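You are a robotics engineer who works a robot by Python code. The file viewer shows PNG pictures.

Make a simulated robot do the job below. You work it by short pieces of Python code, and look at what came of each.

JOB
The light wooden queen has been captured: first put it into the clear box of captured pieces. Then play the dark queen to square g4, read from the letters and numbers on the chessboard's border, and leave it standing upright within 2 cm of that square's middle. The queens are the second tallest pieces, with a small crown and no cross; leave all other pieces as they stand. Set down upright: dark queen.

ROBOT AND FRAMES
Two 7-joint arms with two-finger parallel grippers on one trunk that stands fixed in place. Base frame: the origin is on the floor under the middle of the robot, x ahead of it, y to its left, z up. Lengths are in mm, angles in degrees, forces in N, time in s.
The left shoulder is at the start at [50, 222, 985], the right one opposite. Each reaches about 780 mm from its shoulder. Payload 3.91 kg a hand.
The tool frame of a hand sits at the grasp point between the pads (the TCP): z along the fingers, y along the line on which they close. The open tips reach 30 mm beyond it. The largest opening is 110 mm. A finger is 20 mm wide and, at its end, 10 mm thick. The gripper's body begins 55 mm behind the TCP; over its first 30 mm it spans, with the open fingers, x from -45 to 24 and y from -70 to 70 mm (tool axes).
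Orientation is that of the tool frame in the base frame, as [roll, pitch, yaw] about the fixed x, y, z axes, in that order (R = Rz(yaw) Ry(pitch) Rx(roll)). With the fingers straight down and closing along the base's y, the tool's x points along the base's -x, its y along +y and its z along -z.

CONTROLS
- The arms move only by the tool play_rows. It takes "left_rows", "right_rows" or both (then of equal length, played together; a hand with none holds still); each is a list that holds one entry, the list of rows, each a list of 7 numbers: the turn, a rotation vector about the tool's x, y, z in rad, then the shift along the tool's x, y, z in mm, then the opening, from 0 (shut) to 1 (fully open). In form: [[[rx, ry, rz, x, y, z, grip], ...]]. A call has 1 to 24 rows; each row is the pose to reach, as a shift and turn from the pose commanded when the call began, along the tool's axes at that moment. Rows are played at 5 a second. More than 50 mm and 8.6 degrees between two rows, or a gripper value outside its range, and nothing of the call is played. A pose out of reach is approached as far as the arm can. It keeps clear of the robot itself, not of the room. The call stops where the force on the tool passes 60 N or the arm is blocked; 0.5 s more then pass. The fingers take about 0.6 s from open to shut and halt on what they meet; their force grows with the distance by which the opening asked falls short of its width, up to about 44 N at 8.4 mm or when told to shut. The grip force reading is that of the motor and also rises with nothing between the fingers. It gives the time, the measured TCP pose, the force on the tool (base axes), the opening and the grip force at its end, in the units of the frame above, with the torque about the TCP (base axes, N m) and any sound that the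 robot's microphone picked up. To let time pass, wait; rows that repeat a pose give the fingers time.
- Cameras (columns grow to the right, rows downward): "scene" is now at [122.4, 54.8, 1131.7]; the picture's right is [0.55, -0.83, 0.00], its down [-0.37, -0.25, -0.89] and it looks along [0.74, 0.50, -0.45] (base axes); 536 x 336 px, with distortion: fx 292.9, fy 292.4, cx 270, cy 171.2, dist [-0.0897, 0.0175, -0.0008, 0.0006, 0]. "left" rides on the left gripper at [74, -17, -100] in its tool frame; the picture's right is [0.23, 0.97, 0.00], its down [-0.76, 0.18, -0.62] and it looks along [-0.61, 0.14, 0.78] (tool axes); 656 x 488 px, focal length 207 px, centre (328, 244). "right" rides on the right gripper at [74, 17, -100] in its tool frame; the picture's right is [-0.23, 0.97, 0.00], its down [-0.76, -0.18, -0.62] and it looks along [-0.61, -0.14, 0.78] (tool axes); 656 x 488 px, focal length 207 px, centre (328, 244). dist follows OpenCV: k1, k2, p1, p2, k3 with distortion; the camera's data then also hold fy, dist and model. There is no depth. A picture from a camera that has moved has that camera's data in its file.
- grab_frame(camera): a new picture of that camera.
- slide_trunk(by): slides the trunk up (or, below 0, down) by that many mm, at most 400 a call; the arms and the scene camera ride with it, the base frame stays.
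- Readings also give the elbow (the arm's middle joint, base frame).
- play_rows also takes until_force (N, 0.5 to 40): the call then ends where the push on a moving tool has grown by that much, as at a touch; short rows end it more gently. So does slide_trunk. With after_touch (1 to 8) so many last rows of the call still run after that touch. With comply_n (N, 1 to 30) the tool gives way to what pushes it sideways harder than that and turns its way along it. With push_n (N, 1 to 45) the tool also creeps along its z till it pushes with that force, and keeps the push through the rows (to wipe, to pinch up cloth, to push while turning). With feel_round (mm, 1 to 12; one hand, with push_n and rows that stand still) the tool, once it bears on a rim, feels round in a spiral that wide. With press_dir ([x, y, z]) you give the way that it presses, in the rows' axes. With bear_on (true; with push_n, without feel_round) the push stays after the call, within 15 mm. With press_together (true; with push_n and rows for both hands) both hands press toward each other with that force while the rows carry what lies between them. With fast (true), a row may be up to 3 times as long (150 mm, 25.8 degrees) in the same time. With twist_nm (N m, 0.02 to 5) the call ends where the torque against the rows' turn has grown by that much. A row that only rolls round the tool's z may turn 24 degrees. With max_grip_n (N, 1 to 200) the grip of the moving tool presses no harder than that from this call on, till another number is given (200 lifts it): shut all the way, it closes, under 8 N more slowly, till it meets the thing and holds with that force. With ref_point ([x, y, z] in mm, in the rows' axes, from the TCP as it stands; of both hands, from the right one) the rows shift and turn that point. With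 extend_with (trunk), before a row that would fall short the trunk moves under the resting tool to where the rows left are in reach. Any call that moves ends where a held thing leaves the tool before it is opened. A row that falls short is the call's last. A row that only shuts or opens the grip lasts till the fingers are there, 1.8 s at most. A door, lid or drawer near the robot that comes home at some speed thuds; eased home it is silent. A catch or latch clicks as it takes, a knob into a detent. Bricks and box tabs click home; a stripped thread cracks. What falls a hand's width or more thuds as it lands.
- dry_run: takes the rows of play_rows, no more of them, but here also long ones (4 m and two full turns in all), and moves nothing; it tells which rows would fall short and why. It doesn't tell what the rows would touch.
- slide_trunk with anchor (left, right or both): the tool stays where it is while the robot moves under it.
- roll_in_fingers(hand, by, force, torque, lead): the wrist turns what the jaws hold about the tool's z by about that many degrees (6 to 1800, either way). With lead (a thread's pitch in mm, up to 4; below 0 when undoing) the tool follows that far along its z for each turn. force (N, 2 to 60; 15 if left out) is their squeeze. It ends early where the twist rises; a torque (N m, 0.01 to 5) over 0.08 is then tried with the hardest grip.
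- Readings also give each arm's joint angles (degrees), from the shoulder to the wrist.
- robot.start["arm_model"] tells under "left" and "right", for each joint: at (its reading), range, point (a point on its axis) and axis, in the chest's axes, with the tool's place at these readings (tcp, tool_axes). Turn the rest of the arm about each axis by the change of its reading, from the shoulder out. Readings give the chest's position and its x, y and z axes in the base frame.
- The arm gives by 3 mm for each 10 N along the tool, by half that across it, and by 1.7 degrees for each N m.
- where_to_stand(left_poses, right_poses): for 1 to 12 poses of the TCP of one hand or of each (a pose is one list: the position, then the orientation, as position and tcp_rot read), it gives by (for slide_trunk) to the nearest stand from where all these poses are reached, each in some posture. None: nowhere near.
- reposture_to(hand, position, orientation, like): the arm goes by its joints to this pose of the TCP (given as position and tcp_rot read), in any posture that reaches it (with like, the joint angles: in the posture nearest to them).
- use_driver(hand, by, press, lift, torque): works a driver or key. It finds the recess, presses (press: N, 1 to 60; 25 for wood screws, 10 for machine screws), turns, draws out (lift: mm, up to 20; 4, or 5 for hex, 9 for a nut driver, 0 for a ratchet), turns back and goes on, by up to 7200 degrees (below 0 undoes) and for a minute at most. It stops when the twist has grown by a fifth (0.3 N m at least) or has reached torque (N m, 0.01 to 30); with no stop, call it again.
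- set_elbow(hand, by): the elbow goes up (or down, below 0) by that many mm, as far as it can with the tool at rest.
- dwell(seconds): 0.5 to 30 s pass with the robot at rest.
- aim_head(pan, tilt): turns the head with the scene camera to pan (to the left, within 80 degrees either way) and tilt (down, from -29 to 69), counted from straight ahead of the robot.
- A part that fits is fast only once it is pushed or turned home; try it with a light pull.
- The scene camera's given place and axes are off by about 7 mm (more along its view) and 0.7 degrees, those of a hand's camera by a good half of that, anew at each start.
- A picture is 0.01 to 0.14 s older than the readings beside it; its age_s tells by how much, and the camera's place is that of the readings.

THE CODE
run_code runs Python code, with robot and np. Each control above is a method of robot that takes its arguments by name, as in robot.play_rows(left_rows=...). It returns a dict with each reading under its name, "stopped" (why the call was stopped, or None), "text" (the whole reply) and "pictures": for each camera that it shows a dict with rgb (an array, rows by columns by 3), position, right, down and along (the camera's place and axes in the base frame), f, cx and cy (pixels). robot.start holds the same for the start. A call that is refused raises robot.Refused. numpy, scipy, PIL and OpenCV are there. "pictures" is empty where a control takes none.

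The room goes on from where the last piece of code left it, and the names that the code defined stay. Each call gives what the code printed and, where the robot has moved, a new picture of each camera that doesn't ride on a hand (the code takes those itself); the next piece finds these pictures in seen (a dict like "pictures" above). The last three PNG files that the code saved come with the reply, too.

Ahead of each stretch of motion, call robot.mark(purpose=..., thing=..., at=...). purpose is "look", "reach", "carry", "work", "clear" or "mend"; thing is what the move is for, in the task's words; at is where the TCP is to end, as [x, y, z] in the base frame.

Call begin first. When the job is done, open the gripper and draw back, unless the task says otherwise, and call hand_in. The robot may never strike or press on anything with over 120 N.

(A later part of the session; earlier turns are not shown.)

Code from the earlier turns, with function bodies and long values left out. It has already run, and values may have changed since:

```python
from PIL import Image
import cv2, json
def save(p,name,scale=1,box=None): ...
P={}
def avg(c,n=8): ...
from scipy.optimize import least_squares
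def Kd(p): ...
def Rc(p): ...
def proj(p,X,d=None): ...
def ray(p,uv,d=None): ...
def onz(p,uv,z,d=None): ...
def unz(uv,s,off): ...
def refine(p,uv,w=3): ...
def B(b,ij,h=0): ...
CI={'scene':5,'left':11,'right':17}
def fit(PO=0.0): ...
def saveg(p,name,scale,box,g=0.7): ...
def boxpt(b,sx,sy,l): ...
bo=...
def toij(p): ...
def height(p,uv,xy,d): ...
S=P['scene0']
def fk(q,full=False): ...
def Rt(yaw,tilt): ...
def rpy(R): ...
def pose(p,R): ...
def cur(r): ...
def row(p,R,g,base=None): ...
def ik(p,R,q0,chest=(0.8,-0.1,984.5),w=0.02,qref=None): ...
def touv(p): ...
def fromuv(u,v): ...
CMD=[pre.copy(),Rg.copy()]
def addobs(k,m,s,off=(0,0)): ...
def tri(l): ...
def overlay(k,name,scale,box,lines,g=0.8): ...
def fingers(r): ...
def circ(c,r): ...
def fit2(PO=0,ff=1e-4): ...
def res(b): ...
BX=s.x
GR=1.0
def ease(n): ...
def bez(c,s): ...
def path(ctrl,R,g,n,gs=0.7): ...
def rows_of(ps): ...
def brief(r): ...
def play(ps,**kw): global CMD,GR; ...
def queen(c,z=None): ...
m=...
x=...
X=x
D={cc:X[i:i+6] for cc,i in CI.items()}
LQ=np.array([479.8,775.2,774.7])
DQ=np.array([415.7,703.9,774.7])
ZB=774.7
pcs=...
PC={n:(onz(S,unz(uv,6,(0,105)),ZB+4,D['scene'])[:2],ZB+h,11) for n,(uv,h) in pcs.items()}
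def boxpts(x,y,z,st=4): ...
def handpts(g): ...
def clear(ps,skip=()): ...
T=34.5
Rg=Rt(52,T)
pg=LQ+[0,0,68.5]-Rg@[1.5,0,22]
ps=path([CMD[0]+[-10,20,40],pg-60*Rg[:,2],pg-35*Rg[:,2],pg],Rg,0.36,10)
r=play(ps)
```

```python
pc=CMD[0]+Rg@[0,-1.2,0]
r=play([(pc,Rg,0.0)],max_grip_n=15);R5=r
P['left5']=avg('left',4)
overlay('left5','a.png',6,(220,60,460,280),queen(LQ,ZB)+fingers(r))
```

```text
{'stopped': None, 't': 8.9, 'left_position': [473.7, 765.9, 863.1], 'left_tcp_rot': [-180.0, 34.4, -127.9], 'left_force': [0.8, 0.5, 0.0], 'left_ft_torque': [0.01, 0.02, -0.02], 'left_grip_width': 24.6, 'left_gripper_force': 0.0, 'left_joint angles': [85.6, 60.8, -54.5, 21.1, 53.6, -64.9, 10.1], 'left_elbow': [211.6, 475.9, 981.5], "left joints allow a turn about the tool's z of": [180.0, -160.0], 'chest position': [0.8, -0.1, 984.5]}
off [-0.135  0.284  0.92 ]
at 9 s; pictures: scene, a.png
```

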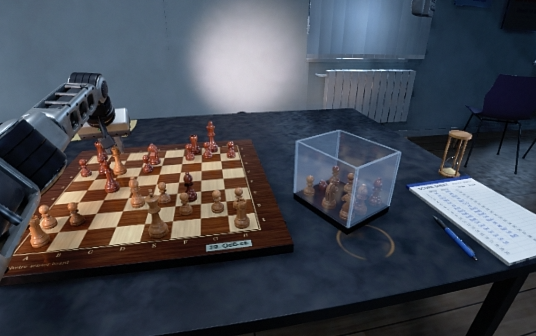

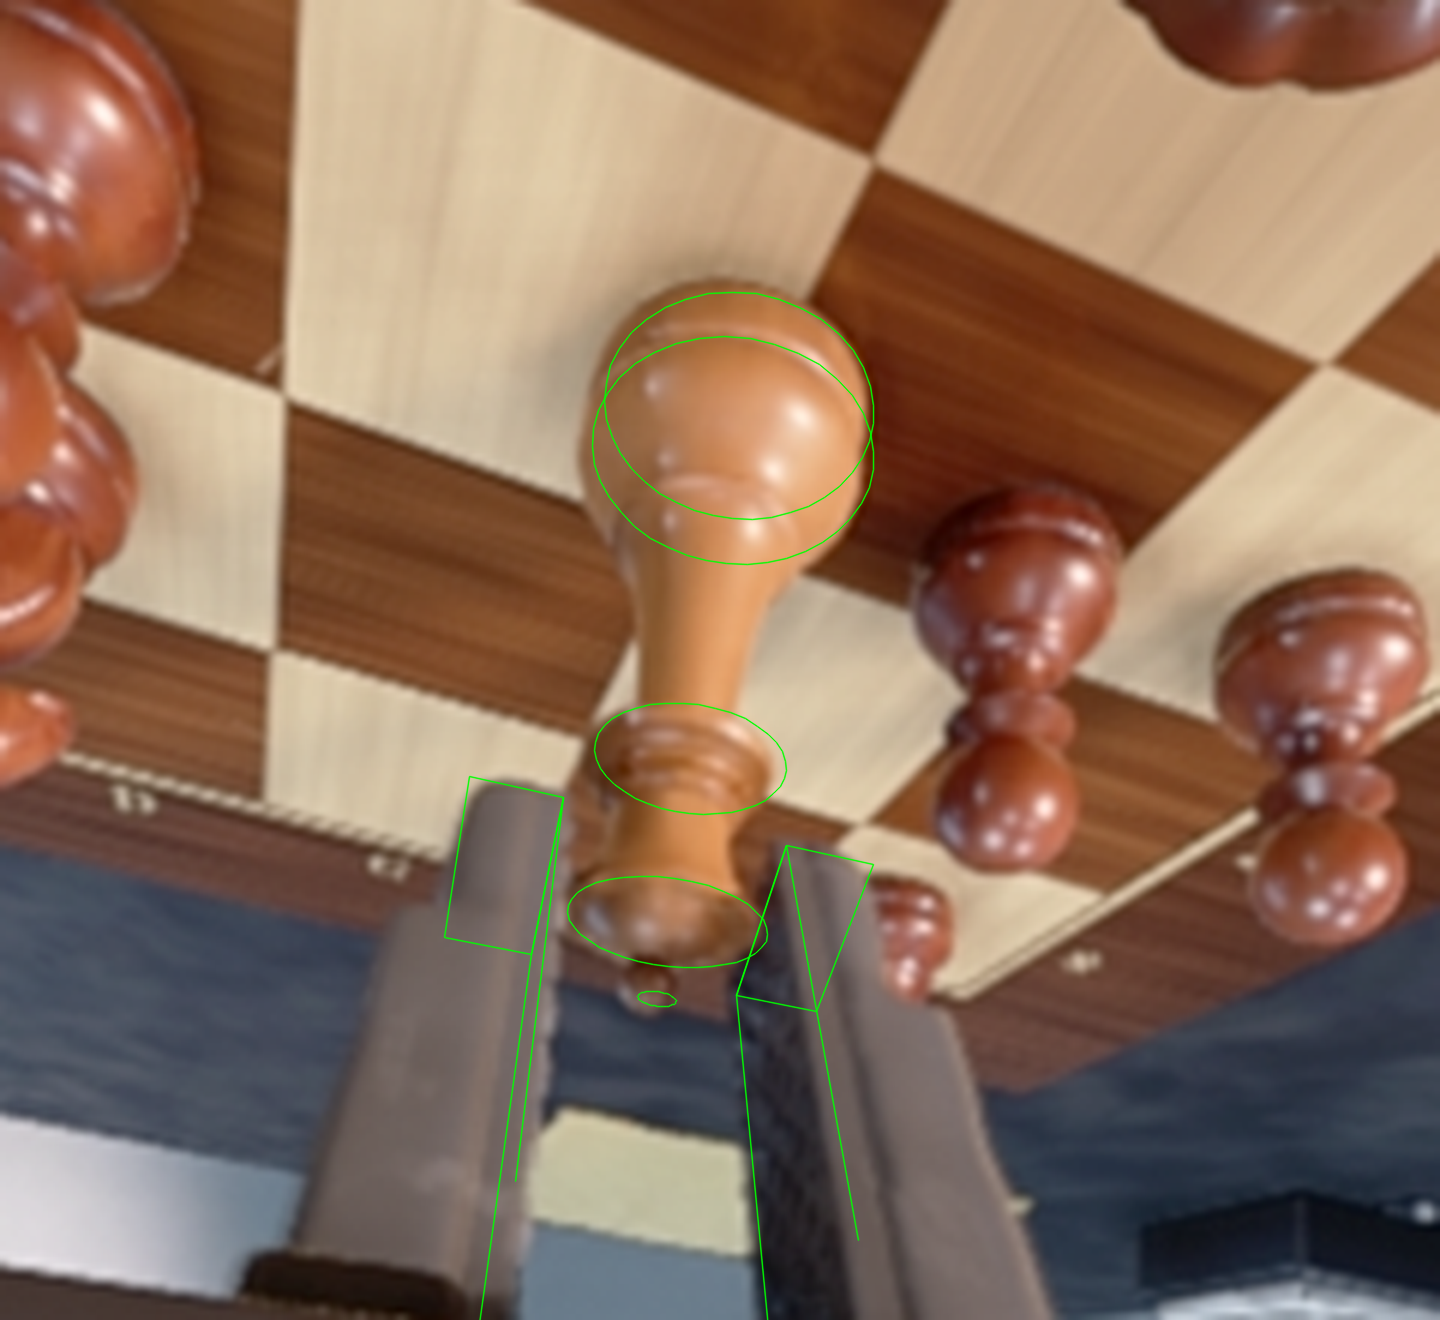

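```python
r=robot.dwell(seconds=0.5);brief(r);R5=r
P['left5']=avg('left',4)
overlay('left5','a.png',6,(220,60,460,280),queen(LQ,ZB)+fingers(r))
```

```text
{'stopped': None, 't': 9.7, 'left_position': [473.6, 765.9, 863.0], 'left_tcp_rot': [-180.0, 34.4, -127.9], 'left_force': [0.6, -0.1, 0.1], 'left_mean force': [-0.15, 0.11, -0.46], 'left_ft_torque': [0.01, 0.01, 0.01], 'left_grip_width': 20.0, 'left_gripper_force': 12.9, 'left_joint angles': [85.6, 60.8, -54.5, 21.1, 53.6, -64.9, 10.1], 'left_elbow': [211.6, 475.9, 981.5], 'chest position': [0.8, -0.1, 984.5]}
at 10 s; pictures: scene, a.png
```

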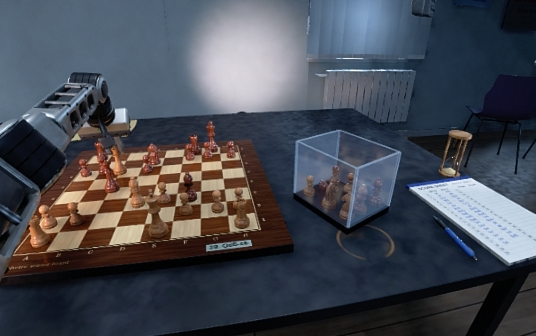

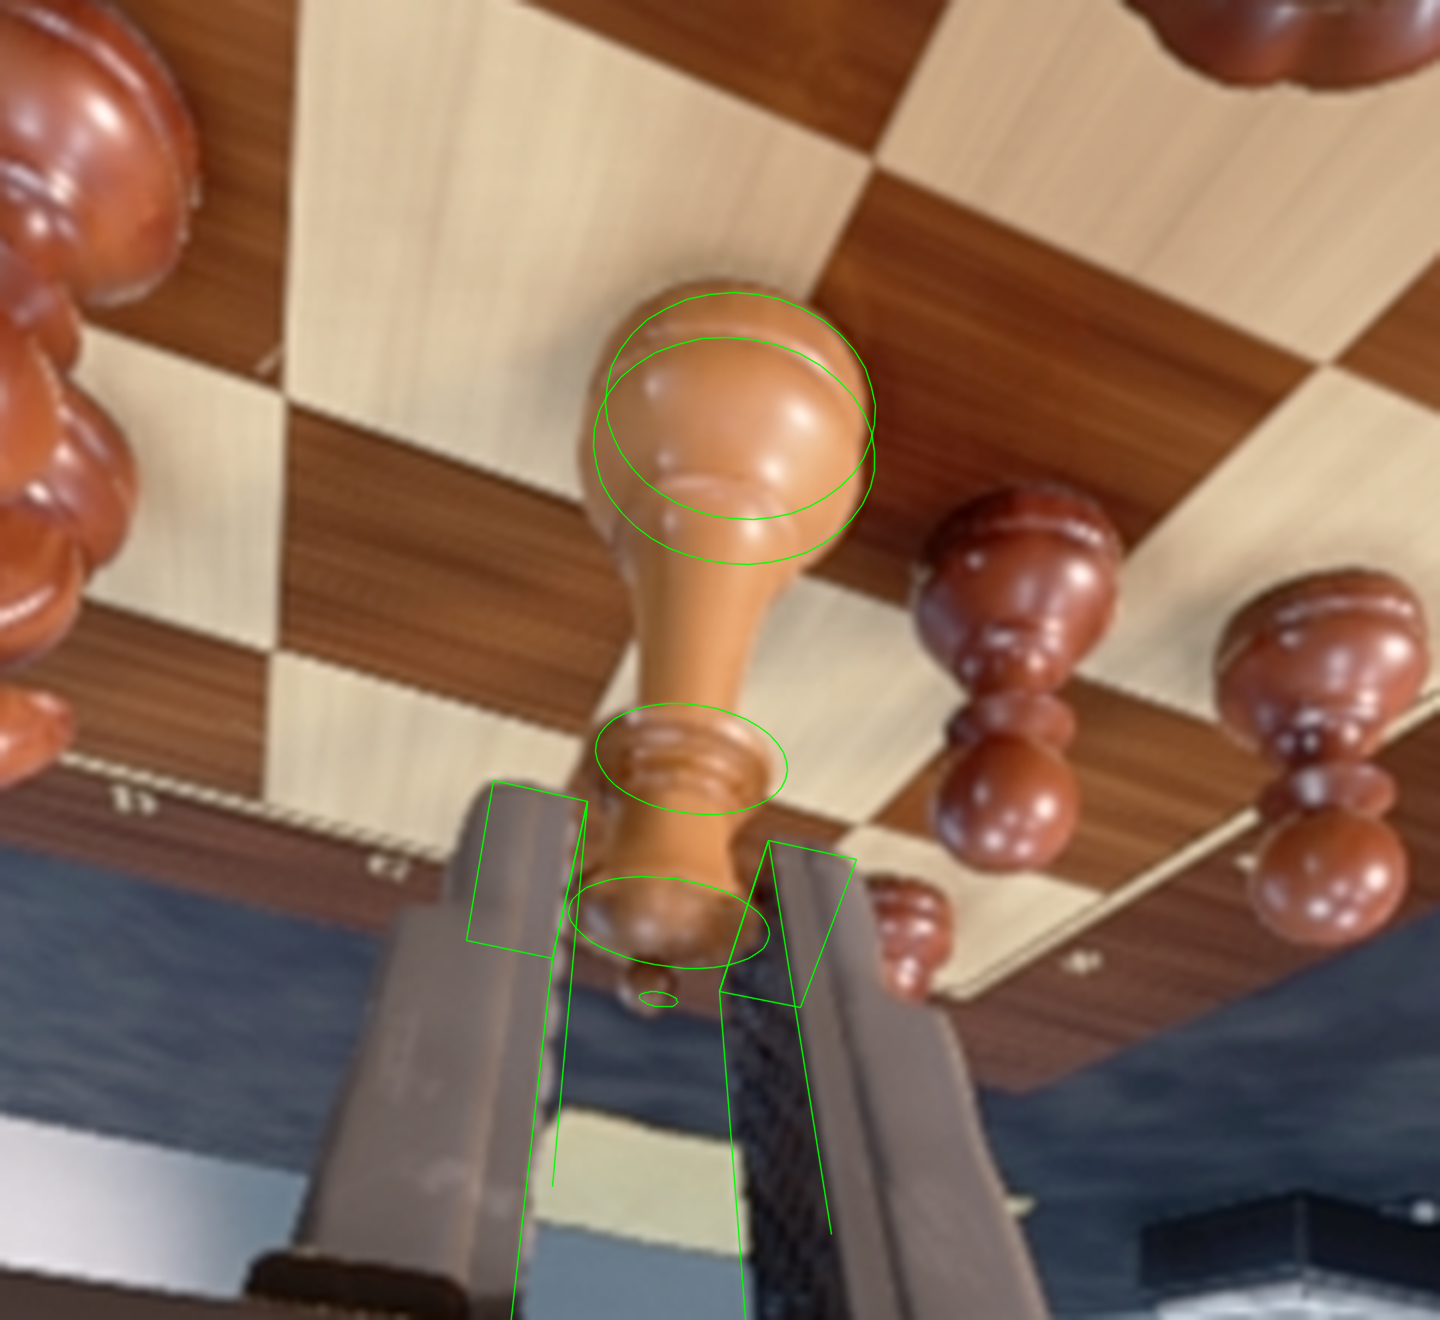

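```python
p5,Rr5=cur(R5)
robot.mark(purpose='carry',thing='light wooden queen',at=[float(v) for v in p5+[0,0,120]])
r=robot.slide_trunk(by=120);brief(r);R6=r
CMD[0]=CMD[0]+[0,0,120];print(cur(r)[0]-CMD[0])
P['left6']=avg('left',4);P['scene6']=avg('scene',16);P['right6']=avg('right')
def res(b):
    return np.concatenate([proj(P[k],boxpt(b,*c),D[k.rstrip('0123456789')])[0]-unz(uv,s,off) for k,s,off,l in bo for c,uv in l])
s=least_squares(res,BX,x_scale='jac');BX=s.x;print(BX)
def boxlines():
    c=[(-1,-1),(-1,1),(1,1),(1,-1),(-1,-1)]
    return [np.array([boxpt(BX,*k,l) for k in c]) for l in (1,2)]
uv=proj(P['scene6'],np.r_[BX[:2],835],D['scene'])[0].astype(int);bb6=(uv[0]-60,uv[1]-60,uv[0]+60,uv[1]+60);print(bb6)
overlay('left6','a.png',6,(220,60,460,280),queen(LQ,ZB+120))
overlay('scene6','b.png',11,bb6,boxlines(),0.7)
saveg(P['right6'],'c.png',10,(350,170,460,290))
```

```text
{'stopped': None, 't': 11.7, 'left_position': [474.9, 765.5, 981.4], 'left_tcp_rot': [-180.0, 34.4, -127.9], 'left_force': [0.1, 0.2, 0.1], 'left_ft_torque': [0.0, 0.0, 0.0], 'left_grip_width': 20.0, 'left_gripper_force': 12.7, 'left_joint angles': [85.3, 61.3, -55.6, 22.0, 54.7, -64.9, 10.8], 'left_elbow': [208.3, 472.5, 1102.4], 'chest position': [-0.1, -1.1, 1105.2]}
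[ 1.065 -0.116 -0.78 ]
[694.003 237.472  -0.364 139.091 168.919 755.915 770.532 902.364]
(np.int64(276), np.int64(158), np.int64(396), np.int64(278))
at 12 s; pictures: scene, a.png, b.png, c.png
```

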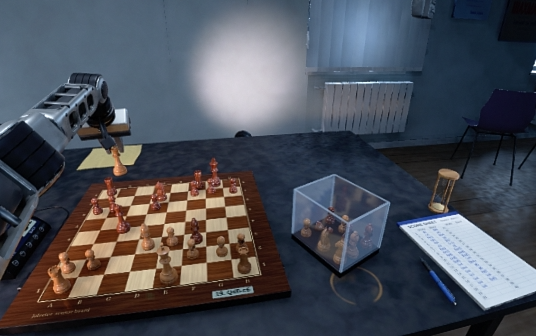

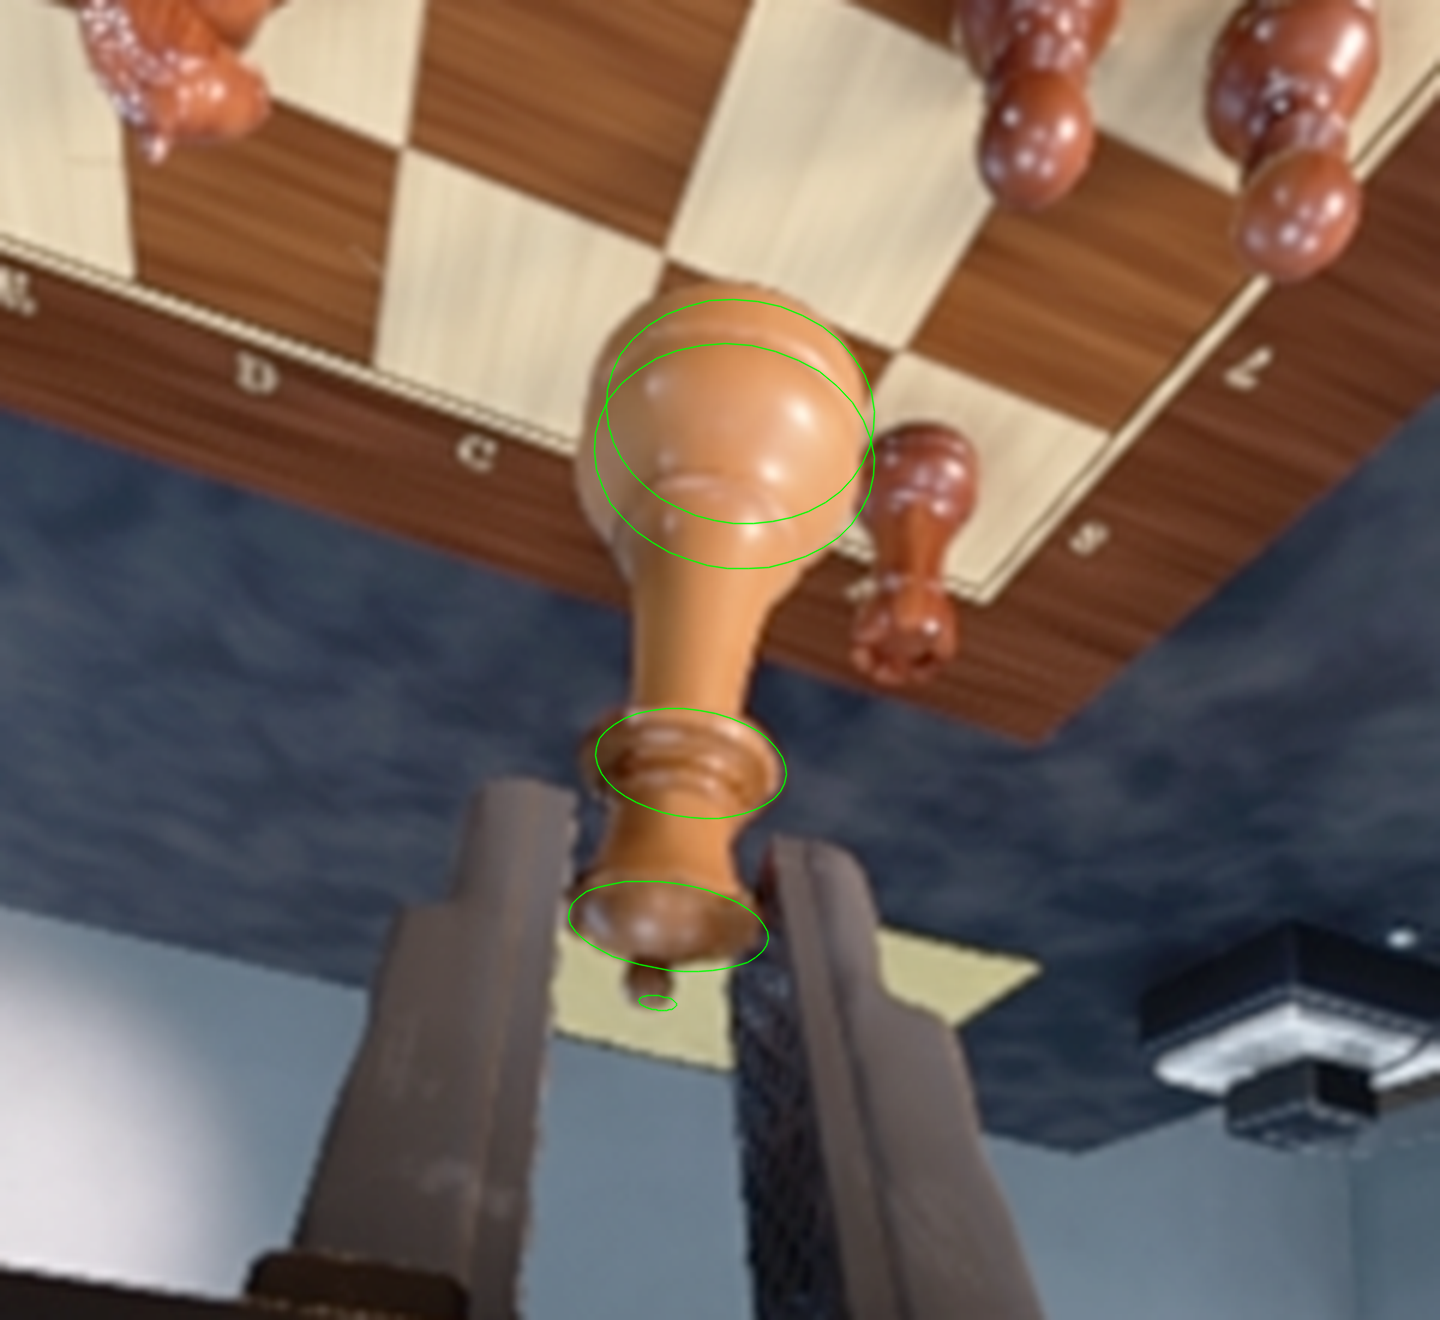

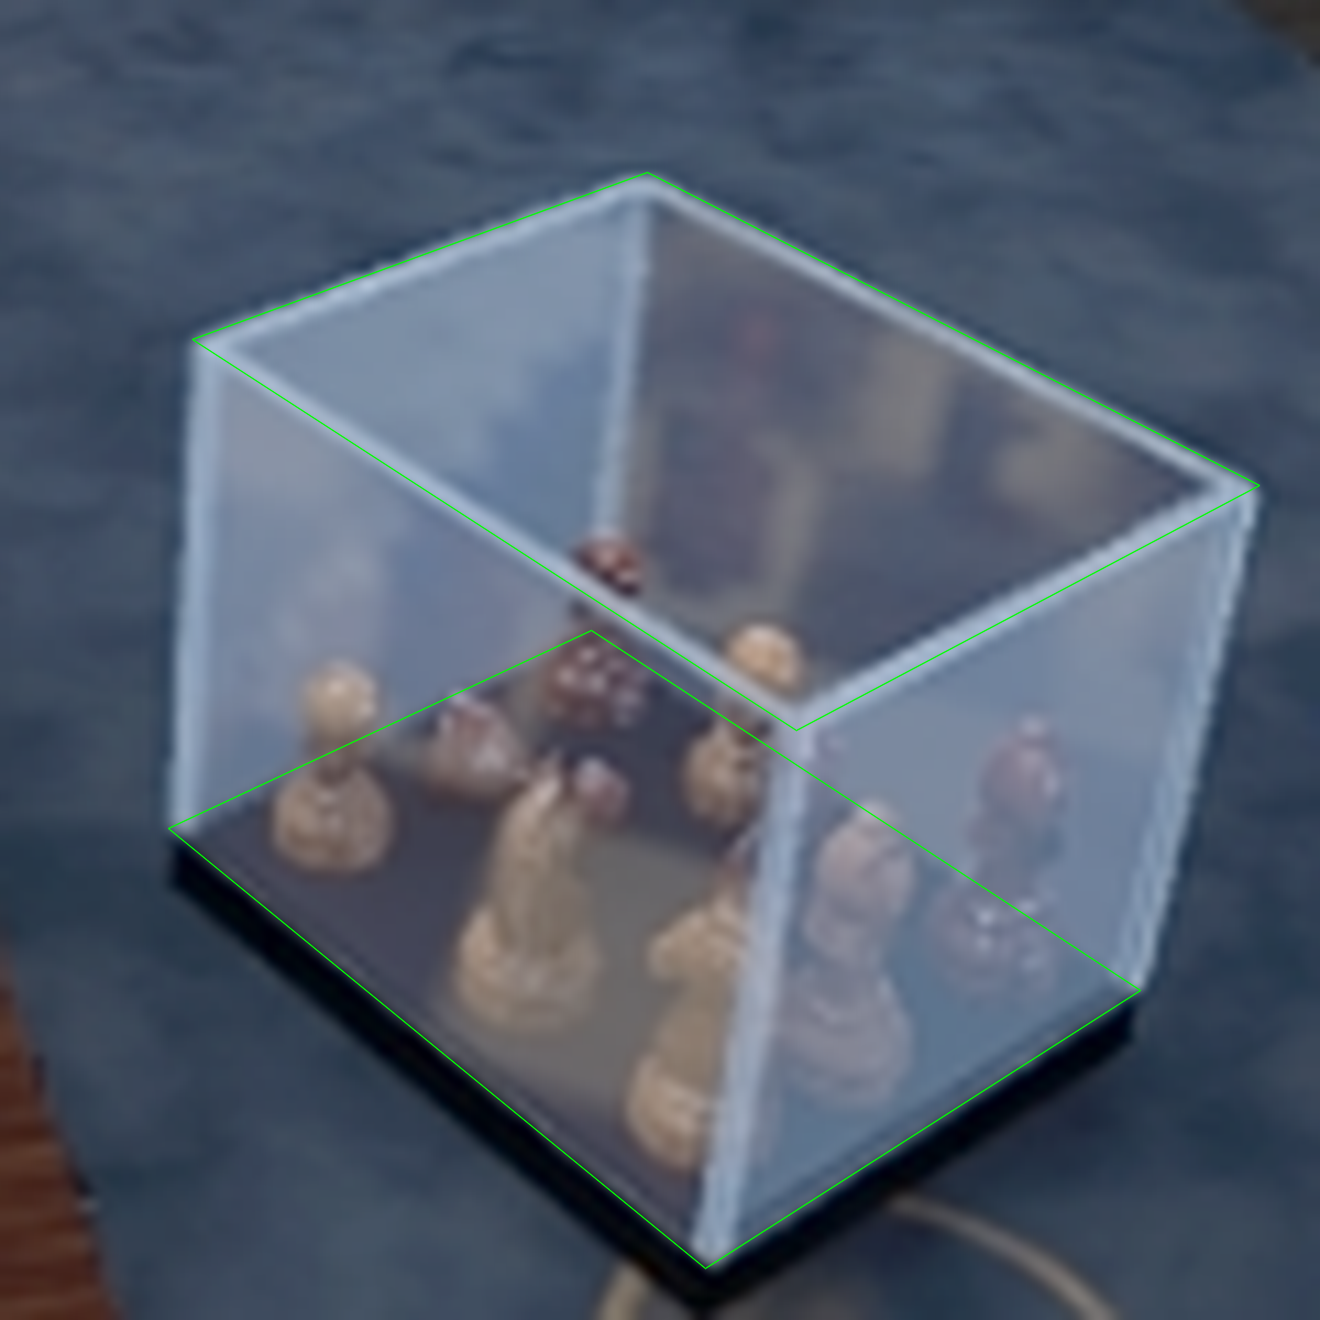

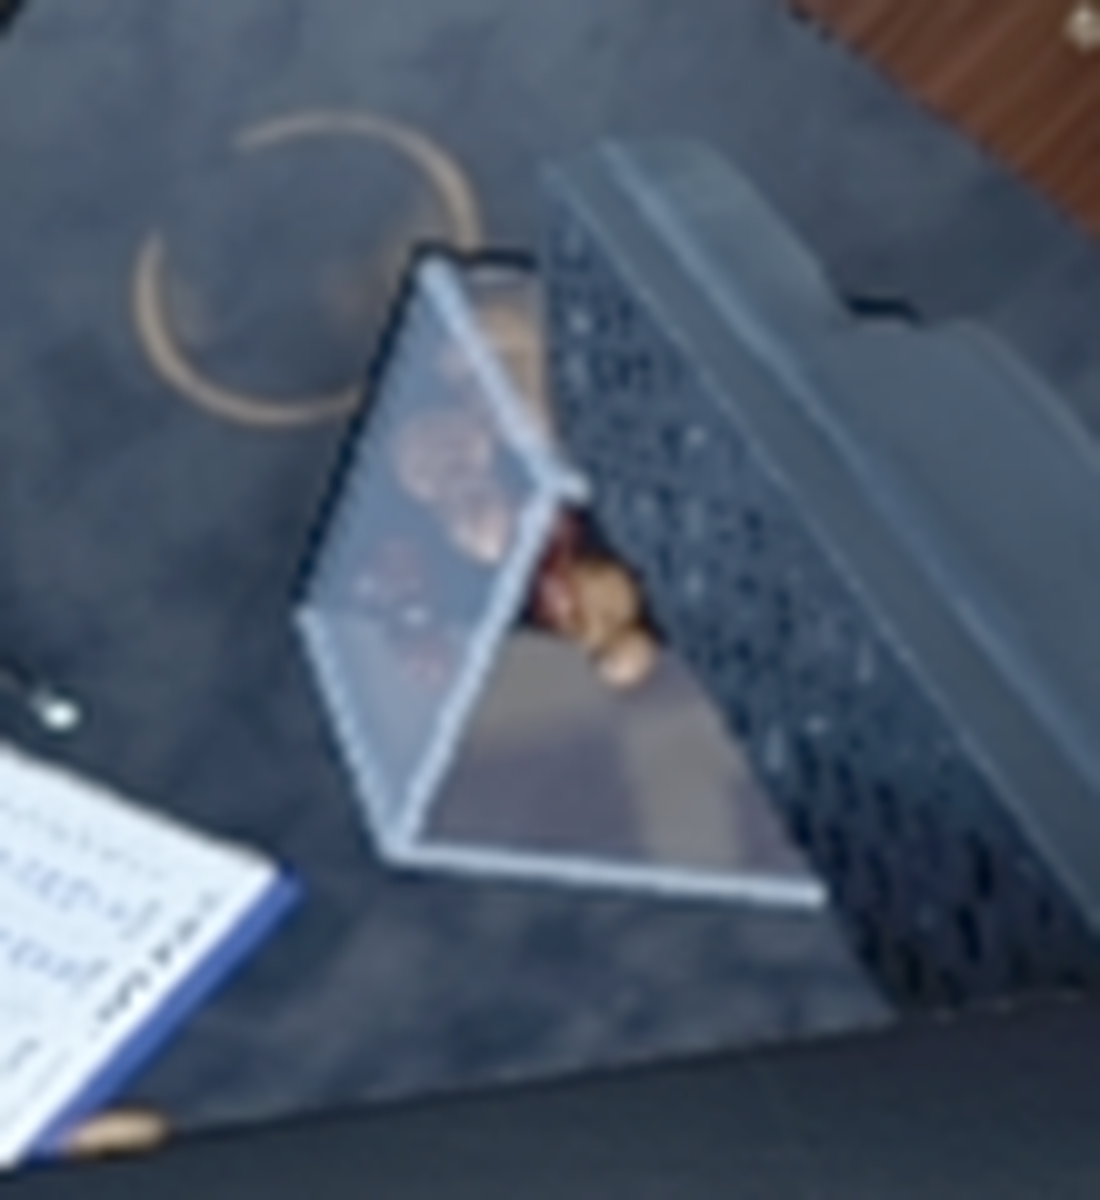

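```python
S6=P['scene6'];o6=np.array(bb6[:2])
for n,base in [('pawn',(333,825)),('knight',(527,975)),('dpawn',(595,690)),('pawn2',(742,785)),('knight2',(703,1115)),('bishop',(840,1050)),('dbishop',(995,945))]:
    print(n,touv(onz(S6,unz(base,11,o6),BX[6]+4,D['scene'])))
print('lying base',touv(onz(S6,unz((475,750),11,o6),BX[6]+13,D['scene'])),'head',touv(onz(S6,unz((595,790),11,o6),BX[6]+8,D['scene'])))
for n,l in [('pawn head',[('scene6',unz((340,700),11,o6)),('scene0',unz((254,590),10,(285,120))),('left0',unz((865,583),12,(215,220)))]),
('knight ear',[('scene6',unz((548,762),11,o6)),('scene0',unz((462,630),10,(285,120))),('left0',unz((600,510),12,(215,220)))]),
('knight2 nose',[('scene6',unz((660,955),11,o6)),('scene0',unz((580,785),10,(285,120))),('left0',unz((465,390),12,(215,220)))]),
('bishop top',[('scene6',unz((878,810),11,o6)),('scene0',unz((790,645),10,(285,120))),('left0',unz((298,550),12,(215,220)))]),
('dknight top',[('scene6',unz((825,745),11,o6)),('scene0',unz((730,590),10,(285,120))),('left0',unz((450,620),12,(215,220)))]),
('lying head',[('scene6',unz((595,790),11,o6)),('left0',unz((678,575),12,(215,220)))]),
('lying base',[('scene6',unz((475,750),11,o6)),('scene0',unz((385,650),10,(285,120))),('left0',unz((785,585),12,(215,220)))])]:
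    p,e=tri(l);print(n,touv(p),p[2]-BX[6],e)
Qb=Rr5.T@(np.array([480.2,773.9,ZB])-p5);Qa=Rr5.T@[0,0,1.];print(Qb,Qa,Qb+69*Qa)
for t in (34.4,30,27,25,22):
    R=Rt(-21,t);ln=np.radians(34.4-t);b=np.r_[fromuv(-5,-5),BX[6]+16.5*np.sin(ln)];p=b-R@Qb
    print(t,[(touv(p+R@c).round(0),round((p+R@c)[2]-BX[7],1)) for c in ([24,0,-58],[24,0,-55],[24,0,-80],[85,-17,-90])])
```

```text
pawn [-40.719  59.586]
knight [-40.664  -4.198]
dpawn [47.326 61.919]
pawn2 [48.466 14.555]
knight2 [-41.558 -56.93 ]
bishop [ -3.242 -60.538]
dbishop [ 51.135 -58.24 ]
lying base [-2.755 53.151] head [14.497 30.16 ]
pawn head [-42.437  58.384] 41.505054966315015 [np.float64(0.4), np.float64(0.6), np.float64(1.0)]
knight ear [-46.246  -7.308] 62.49331250181558 [np.float64(3.2), np.float64(1.0), np.float64(2.4)]
knight2 nose [-46.925 -44.389] 41.944920595571716 [np.float64(0.9), np.float64(0.3), np.float64(0.6)]
bishop top [ -5.199 -59.752] 68.31432144683731 [np.float64(0.6), np.float64(0.3), np.float64(0.7)]
dknight top [ 22.846 -21.966] 51.32396686558718 [np.float64(2.7), np.float64(4.6), np.float64(4.7)]
lying head [11.661 27.279] 12.106882986670826 [np.float64(0.9), np.float64(0.9)]
lying base [-6.08  49.928] 17.47414760810375 [np.float64(0.8), np.float64(0.3), np.float64(1.0)]
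[41.333 -0.294 78.715] [-0.565 -0.    -0.825] [ 2.35  -0.294 21.782]
34.4 [(array([-68.,  -5.]), np.float64(-9.2)), (array([-66.,  -5.]), np.float64(-11.7)), (array([-80.,  -5.]), np.float64(8.9)), (array([-136.,  -21.]), np.float64(-17.3))]
30 [(array([-58.,  -5.]), np.float64(-3.5)), (array([-57.,  -5.]), np.float64(-6.1)), (array([-69.,  -5.]), np.float64(15.6)), (array([-127.,  -21.]), np.float64(-6.3))]
27 [(array([-52.,  -5.]), np.float64(-0.0)), (array([-50.,  -5.]), np.float64(-2.7)), (array([-62.,  -5.]), np.float64(19.6)), (array([-121.,  -21.]), np.float64(0.8))]
25 [(array([-47.,  -5.]), np.float64(2.1)), (array([-46.,  -5.]), np.float64(-0.6)), (array([-56.,  -5.]), np.float64(22.0)), (array([-116.,  -21.]), np.float64(5.3))]
22 [(array([-40.,  -5.]), np.float64(5.0)), (array([-39.,  -5.]), np.float64(2.2)), (array([-48.,  -5.]), np.float64(25.4)), (array([-109.,  -21.]), np.float64(11.8))]
at 12 s; pictures: none, as the robot has not moved
```

```python
YB=np.degrees(BX[2]);Rb=Rt(YB,28.5)
pa=np.r_[fromuv(-22,-3),BX[7]+22]-Rb@Qb
pe=np.r_[fromuv(-5,-5),BX[6]+2]-Rb@Qb
ps=path([[570,600,1010],[630,400,1040],pa],Rb,0.0,22)
for p,R,g in ps[10:]: b=p+R@Qb;print(touv(b).round(0),round(b[2]-BX[7]))
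print(max(np.linalg.norm(a[0]-b[0]) for a,b in zip(ps,ps[1:])))
d=robot.dry_run(left_rows=rows_of(ps+[(pe,Rb,0.0)]))['text'];print(d)
if 'every row' in d:
    robot.mark(purpose='carry',thing='light wooden queen',at=[float(v) for v in pe])
    r=play(ps);R7=r
    P['left7']=avg('left');P['scene7']=avg('scene')
    saveg(P['left7'],'a.png',2,None,0.7);overlay('left7','b.png',6,(210,0,490,220),boxlines(),0.6)
```

```text
[-184.  215.] 27
[-158.  183.] 30
[-134.  152.] 32
[-111.  122.] 32
[-90.  94.] 32
[-72.  69.] 31
[-57.  48.] 29
[-44.  30.] 27
[-35.  15.] 25
[-28.   5.] 24
[-23.  -1.] 22
[-22.  -3.] 22
41.27152667705785
every row is in reach
{'stopped': None, 't': 16.5, 'left_position': [670.6, 243.6, 1012.7], 'left_tcp_rot': [179.9, 28.7, 159.0], 'left_force': [-0.2, 0.3, -0.4], 'left_ft_torque': [0.0, -0.01, 0.03], 'left_grip_width': 20.0, 'left_gripper_force': 13.5, 'left_joint angles': [85.1, 27.8, -58.7, 51.6, 68.6, -80.8, -2.2], 'left_elbow': [318.9, 346.3, 1091.4], "left joints allow a turn about the tool's z of": [170.0, -180.0], 'chest position': [-0.0, 0.2, 1105.3]}
off [-0.726  0.384 -0.562]
at 16 s; pictures: scene, a.png, b.png
```

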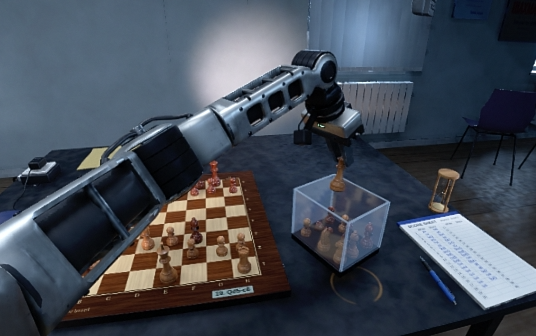

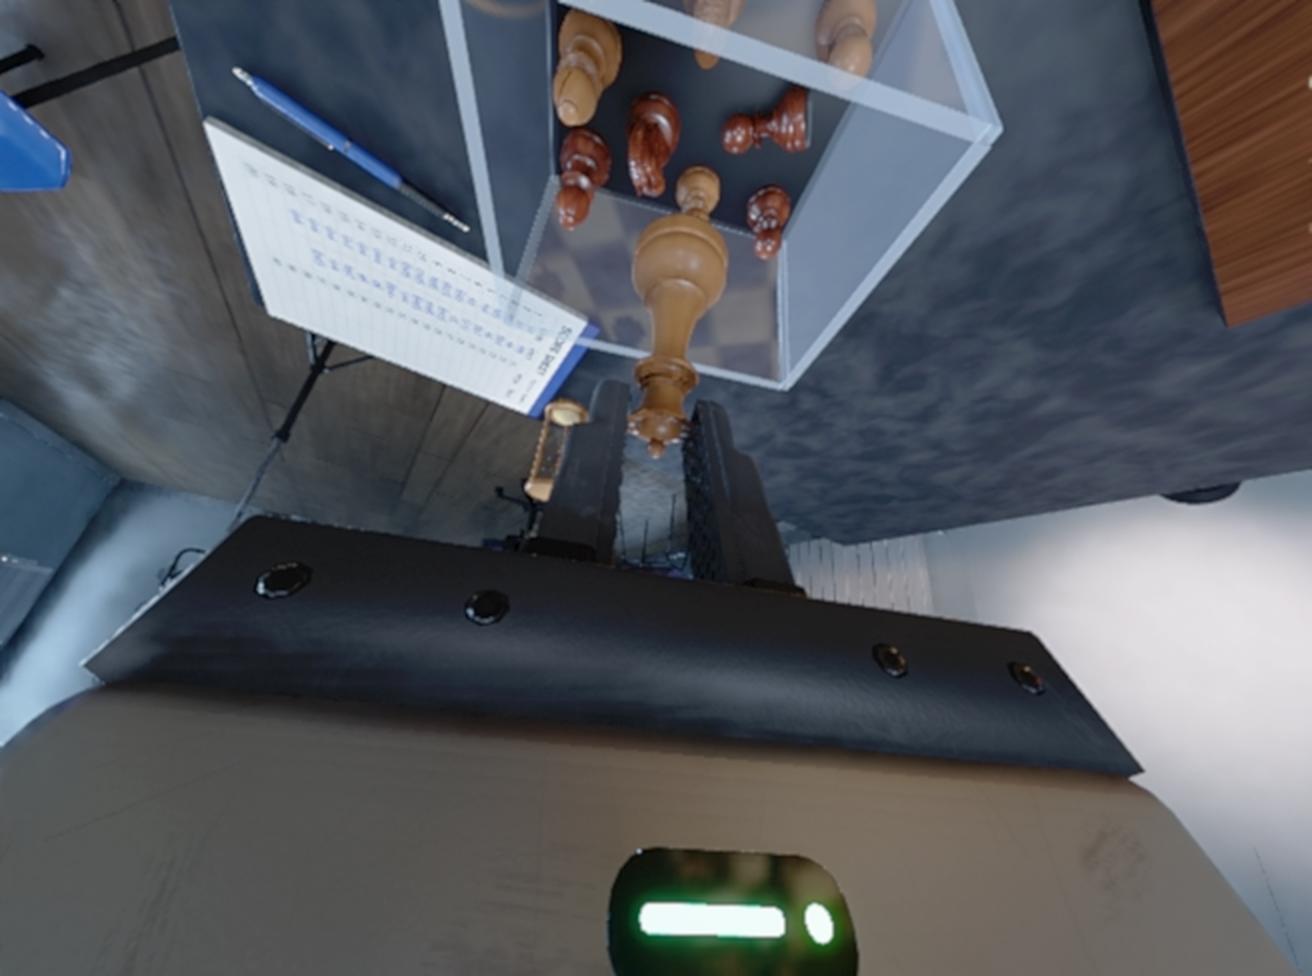

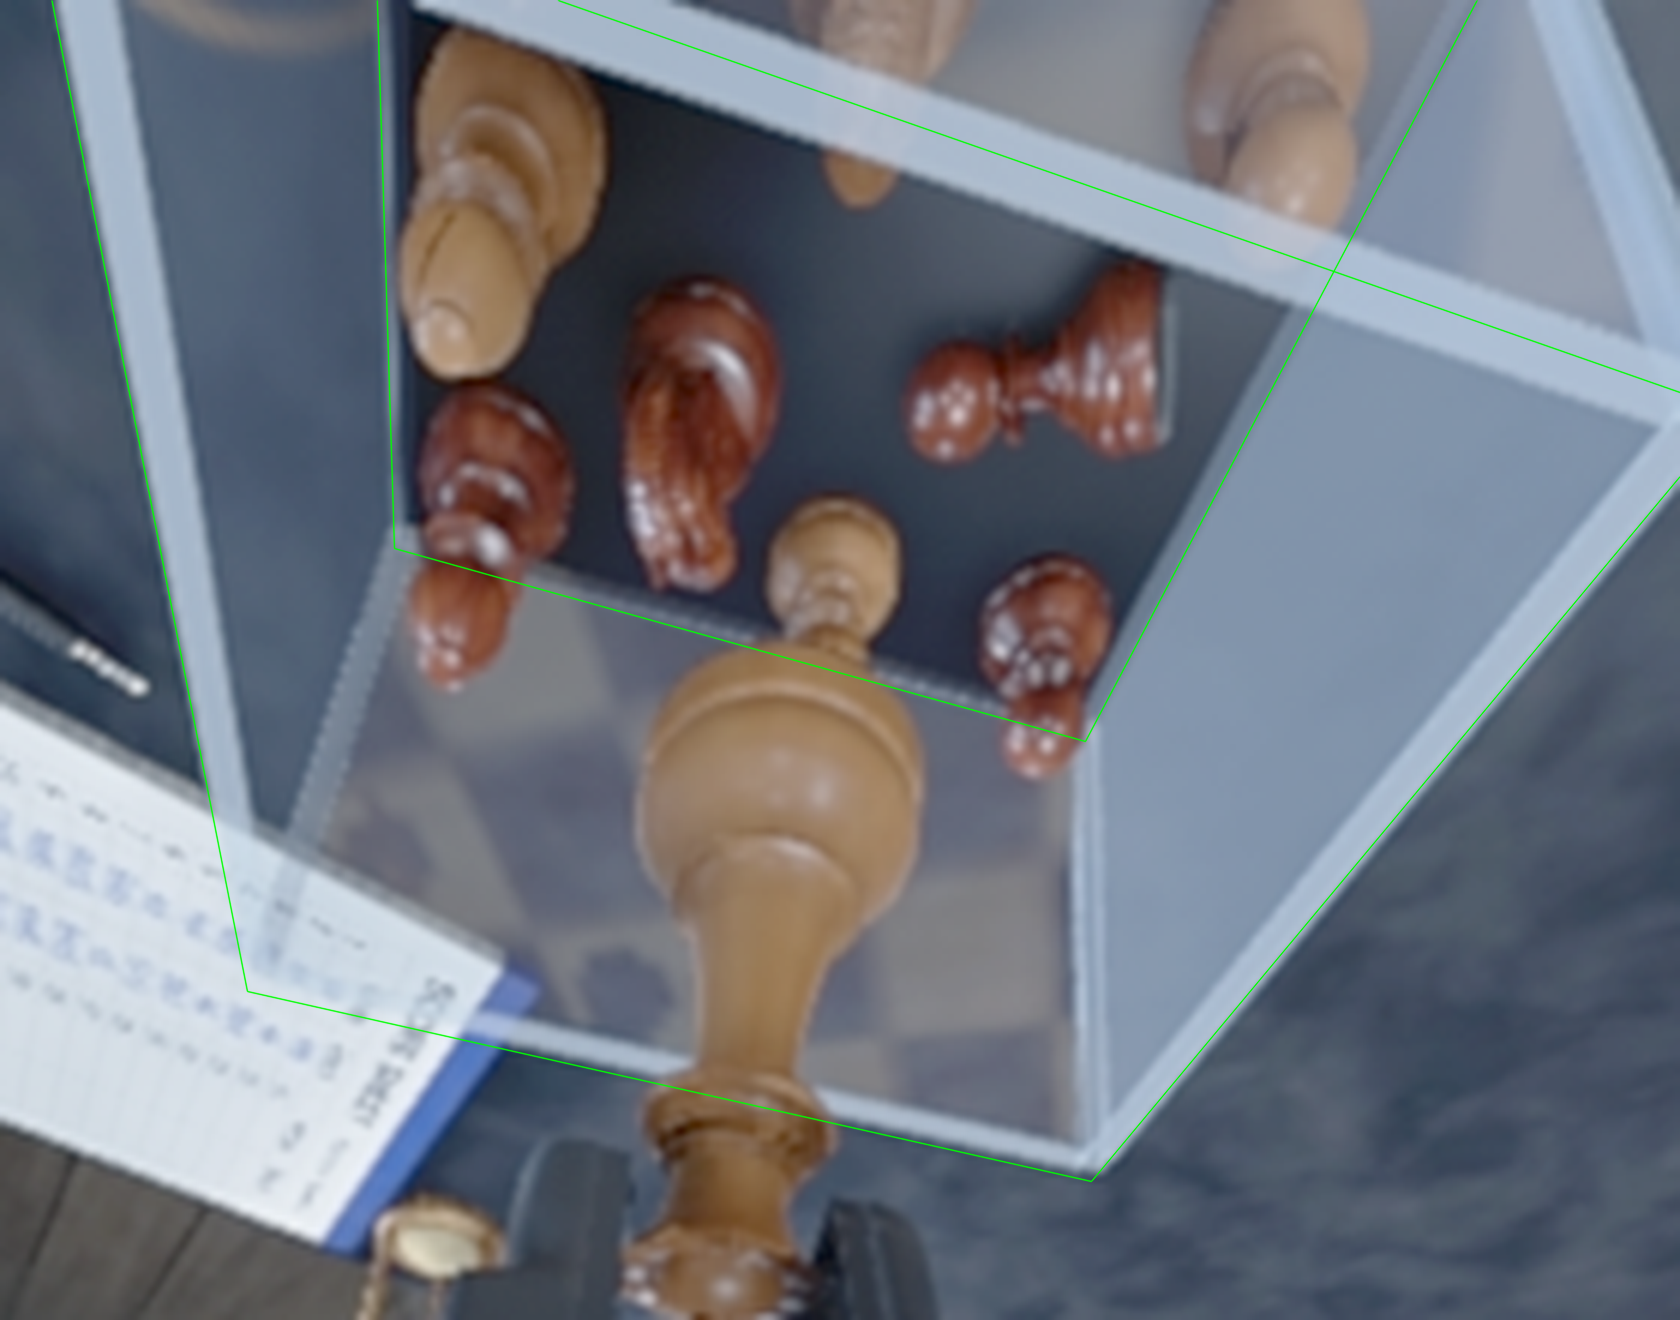

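```python
L7=P['left7'];o7=(210,0)
bo2=bo+[('scene6',11,o6,[((-1,1,2),(190,340)),((1,1,2),(645,174)),((1,-1,2),(1258,487)),((-1,-1,2),(797,732)),((-1,1,1),(168,830)),((-1,-1,1),(706,1268)),((1,-1,1),(1142,992))])]
l7=[((1,1,2),unz((1095,1175),6,o7)),((1,-1,2),unz((240,978),6,o7)),((-1,1,2),unz((1003,126),2,(0,0))),((1,-1,1),unz((388,535),6,o7)),((1,1,1),unz((1095,732),6,o7))]
edge=[(((-1,-1,2),(-1,1,2)),unz((680,3),6,o7)),(((-1,-1,2),(-1,1,2)),unz((1100,153),6,o7)),(((-1,-1,2),(1,-1,2)),unz((55,2),6,o7))]
def res(x):
    b=x[:8];o=[proj(P[k],boxpt(b,*c)+x[8:],D[k.rstrip('0123456789')])[0]-unz(uv,s,off) for k,s,off,l in bo2 for c,uv in l]
    o+=[2*(proj(L7,boxpt(b,*c),D['left'])[0]-uv) for c,uv in l7]
    for (a,c),uv in edge:
        A,C=proj(L7,[boxpt(b,*a),boxpt(b,*c)],D['left']);n=(C-A)/np.linalg.norm(C-A);o.append([2*(n[0]*(uv-A)[1]-n[1]*(uv-A)[0])])
    o.append(x[8:]/4)
    return np.concatenate(o)
s=least_squares(res,np.r_[BX,0,0,0],x_scale='jac');print(BX,s.x,s.fun[-16:]);BX=s.x[:8];OFF=s.x[8:]
print('inner rim',[touv(onz(L7,unz(uv,6,o7),BX[7],D['left'])) for uv in [(420,10),(1000,205),(1655,425),(120,5),(680,3)]])
def tri2(l):
    A=np.zeros((3,3));b=np.zeros(3);rs=[]
    for k,uv in l:
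        c,v=ray(P[k],uv,D[k.rstrip('0123456789')]);c=c-(0 if k=='left7' else OFF);M=(np.eye(3)-np.outer(v,v))*(4 if k=='left7' else 1);A+=M;b+=M@c;rs.append((M,c))
    p=np.linalg.solve(A,b);return np.r_[touv(p),p[2]-BX[6]]
print('nose',tri2([('left7',unz((860,200),6,o7)),('scene0',unz((530,690),10,(285,120)))]),[touv(onz(L7,unz((857,208),6,o7),BX[6]+h,D['left'])) for h in (38,42,46)]))
print('lying head',tri2([('left7',unz((955,403),6,o7)),('scene6',unz((595,790),11,o6))]),touv(onz(L7,unz((955,403),6,o7),BX[6]+8.5,D['left'])))
print('dknight near edge',touv(onz(L7,unz((705,275),6,o7),BX[6]+1,D['left'])))
print('bishop top',tri2([('left7',unz((440,328),6,o7)),('scene6',unz((878,812),11,o6))]))
# rectified floor view
sc=8;uu,vv=np.meshgrid(np.arange(-75*sc,75*sc)/sc,np.arange(-90*sc,90*sc)/sc,indexing='ij')
th=BX[2];W=np.stack([BX[0]-uu*np.cos(th)+vv*np.sin(th),BX[1]-uu*np.sin(th)-vv*np.cos(th),0*uu+BX[6]+2],-1)
uv=proj(L7,W.reshape(-1,3),D['left']).reshape(*uu.shape,2).astype(np.float32)
im=cv2.remap((255*(L7['rgb']/255.)**0.6).astype(np.uint8),uv[...,0],uv[...,1],cv2.INTER_CUBIC)
for k in range(-80,81,20):
    cv2.line(im,((90-k)*sc,0),((90-k)*sc,9999),(0,200,0),1);cv2.line(im,(0,(75-k)*sc),(9999,(75-k)*sc),(0,200,0),1)
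    cv2.putText(im,'v%d'%k,((90-k)*sc,20),0,0.6,(255,255,0));cv2.putText(im,'u%d'%k,(0,(75-k)*sc),0,0.6,(255,255,0))
Image.fromarray(im).save('a.png')
p7,Rr7=cur(R7)
def heldq(r):
    p,R=cur(r);b=p+R@Qb;a=R@Qa;e1=R[:,1];e2=np.cross(a,e1);t=np.linspace(0,2*np.pi,40)[:,None]
    return [b+h*a+rr*(np.cos(t)*e1+np.sin(t)*e2) for h,rr in [(0,16.5),(7,17),(49,10.7),(69,10.7),(77.5,2)]]
def body(r):
    p,R=cur(r);return [np.array([[24,-63.5,-58],[24,63.5,-58],[24,63.5,-80],[24,-63.5,-80],[24,-63.5,-58],[-24,-63.5,-58]])@R.T+p]
overlay('scene7','b.png',10,(275,95,400,220),heldq(R7)+fingers(R7)+body(R7)+boxlines(),0.6)
overlay('left7','c.png',6,(220,60,460,280),heldq(R7),0.6)
```

```text
Traceback (most recent call last):
  File "code26", line 20
    print('nose',tri2([('left7',unz((860,200),6,o7)),('scene0',unz((530,690),10,(285,120)))]),[touv(onz(L7,unz((857,208),6,o7),BX[6]+h,D['left'])) for h in (38,42,46)]))
                                                                                                                                                                        ^
SyntaxError: unmatched ')'
at 16 s; pictures: none, as the robot has not moved
```

```python
L7=P['left7'];o7=(210,0)
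bo2=bo+[('scene6',11,o6,[((-1,1,2),(190,340)),((1,1,2),(645,174)),((1,-1,2),(1258,487)),((-1,-1,2),(797,732)),((-1,1,1),(168,830)),((-1,-1,1),(706,1268)),((1,-1,1),(1142,992))])]
l7=[((1,1,2),unz((1095,1175),6,o7)),((1,-1,2),unz((240,978),6,o7)),((-1,1,2),unz((1003,126),2,(0,0))),((1,-1,1),unz((388,535),6,o7)),((1,1,1),unz((1095,732),6,o7))]
edge=[(((-1,-1,2),(-1,1,2)),unz((680,3),6,o7)),(((-1,-1,2),(-1,1,2)),unz((1100,153),6,o7)),(((-1,-1,2),(1,-1,2)),unz((55,2),6,o7))]
def res(x):
    b=x[:8];o=[proj(P[k],boxpt(b,*c)+x[8:],D[k.rstrip('0123456789')])[0]-unz(uv,s,off) for k,s,off,l in bo2 for c,uv in l]
    o+=[2*(proj(L7,boxpt(b,*c),D['left'])[0]-uv) for c,uv in l7]
    for (a,c),uv in edge:
        A,C=proj(L7,[boxpt(b,*a),boxpt(b,*c)],D['left']);n=(C-A)/np.linalg.norm(C-A);o.append([2*(n[0]*(uv-A)[1]-n[1]*(uv-A)[0])])
    o.append(x[8:]/4)
    return np.concatenate(o)
s=least_squares(res,np.r_[BX,0,0,0],x_scale='jac');print(BX,s.x,s.fun[-16:]);BX=s.x[:8];OFF=s.x[8:]
print('inner rim',[touv(onz(L7,unz(uv,6,o7),BX[7],D['left'])) for uv in [(420,10),(1000,205),(1655,425),(120,5),(680,3)]])
def tri2(l):
    A=np.zeros((3,3));b=np.zeros(3);rs=[]
    for k,uv in l:
        c,v=ray(P[k],uv,D[k.rstrip('0123456789')]);c=c-(0 if k=='left7' else OFF);M=(np.eye(3)-np.outer(v,v))*(4 if k=='left7' else 1);A+=M;b+=M@c;rs.append((M,c))
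    p=np.linalg.solve(A,b);return np.r_[touv(p),p[2]-BX[6]]
print('nose',tri2([('left7',unz((860,200),6,o7)),('scene0',unz((530,690),10,(285,120)))]),[touv(onz(L7,unz((857,208),6,o7),BX[6]+h,D['left'])) for h in (38,42,46)])
print('lying head',tri2([('left7',unz((955,403),6,o7)),('scene6',unz((595,790),11,o6))]),touv(onz(L7,unz((955,403),6,o7),BX[6]+8.5,D['left'])))
print('dknight near edge',touv(onz(L7,unz((705,275),6,o7),BX[6]+1,D['left'])))
print('bishop top',tri2([('left7',unz((440,328),6,o7)),('scene6',unz((878,812),11,o6))]))
sc=8;uu,vv=np.meshgrid(np.arange(-75*sc,75*sc)/sc,np.arange(-90*sc,90*sc)/sc,indexing='ij')
th=BX[2];W=np.stack([BX[0]-uu*np.cos(th)+vv*np.sin(th),BX[1]-uu*np.sin(th)-vv*np.cos(th),0*uu+BX[6]+2],-1)
uv=proj(L7,W.reshape(-1,3),D['left']).reshape(*uu.shape,2).astype(np.float32)
im=cv2.remap((255*(L7['rgb']/255.)**0.6).astype(np.uint8),uv[...,0],uv[...,1],cv2.INTER_CUBIC)
for k in range(-80,81,20):
    cv2.line(im,((90-k)*sc,0),((90-k)*sc,9999),(0,200,0),1);cv2.line(im,(0,(75-k)*sc),(9999,(75-k)*sc),(0,200,0),1)
    cv2.putText(im,'v%d'%k,((90-k)*sc,20),0,0.6,(255,255,0));cv2.putText(im,'u%d'%k,(0,(75-k)*sc),0,0.6,(255,255,0))
Image.fromarray(im).save('a.png')
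p7,Rr7=cur(R7)
def heldq(r):
    p,R=cur(r);b=p+R@Qb;a=R@Qa;e1=R[:,1];e2=np.cross(a,e1);t=np.linspace(0,2*np.pi,40)[:,None]
    return [b+h*a+rr*(np.cos(t)*e1+np.sin(t)*e2) for h,rr in [(0,16.5),(7,17),(49,10.7),(69,10.7),(77.5,2)]]
def body(r):
    p,R=cur(r);return [np.array([[24,-63.5,-58],[24,63.5,-58],[24,63.5,-80],[24,-63.5,-80],[24,-63.5,-58],[-24,-63.5,-58]])@R.T+p]
overlay('scene7','b.png',10,(275,95,400,220),heldq(R7)+fingers(R7)+body(R7)+boxlines(),0.6)
overlay('left7','c.png',6,(220,60,460,280),heldq(R7),0.6)
```

```text
[694.003 237.472  -0.364 139.091 168.919 755.915 770.532 902.364] [691.818 238.019  -0.364 138.818 169.284 755.364 770.232 901.386   1.745  -0.538   0.832] [ 0.292 -1.492  1.255 -0.214  0.446  1.218  1.267  0.242 -2.046 -0.082  0.11   0.512 -1.15   0.436 -0.134  0.208]
inner rim [array([-63.377, -50.6  ]), array([-63.632,   5.486]), array([-63.982,  78.957]), array([-57.042, -78.241]), array([-69.388, -27.456])]
nose [-23.192  -2.875  36.024] [array([-23.942,  -2.363]), array([-25.492,  -2.602]), array([-27.043,  -2.84 ])]
lying head [ 7.701 25.374 13.63 ] [ 9.887 26.293]
dknight near edge [  6.209 -24.642]
bishop top [ -7.495 -60.847  68.95 ]
at 16 s; pictures: a.png, b.png, c.png
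```

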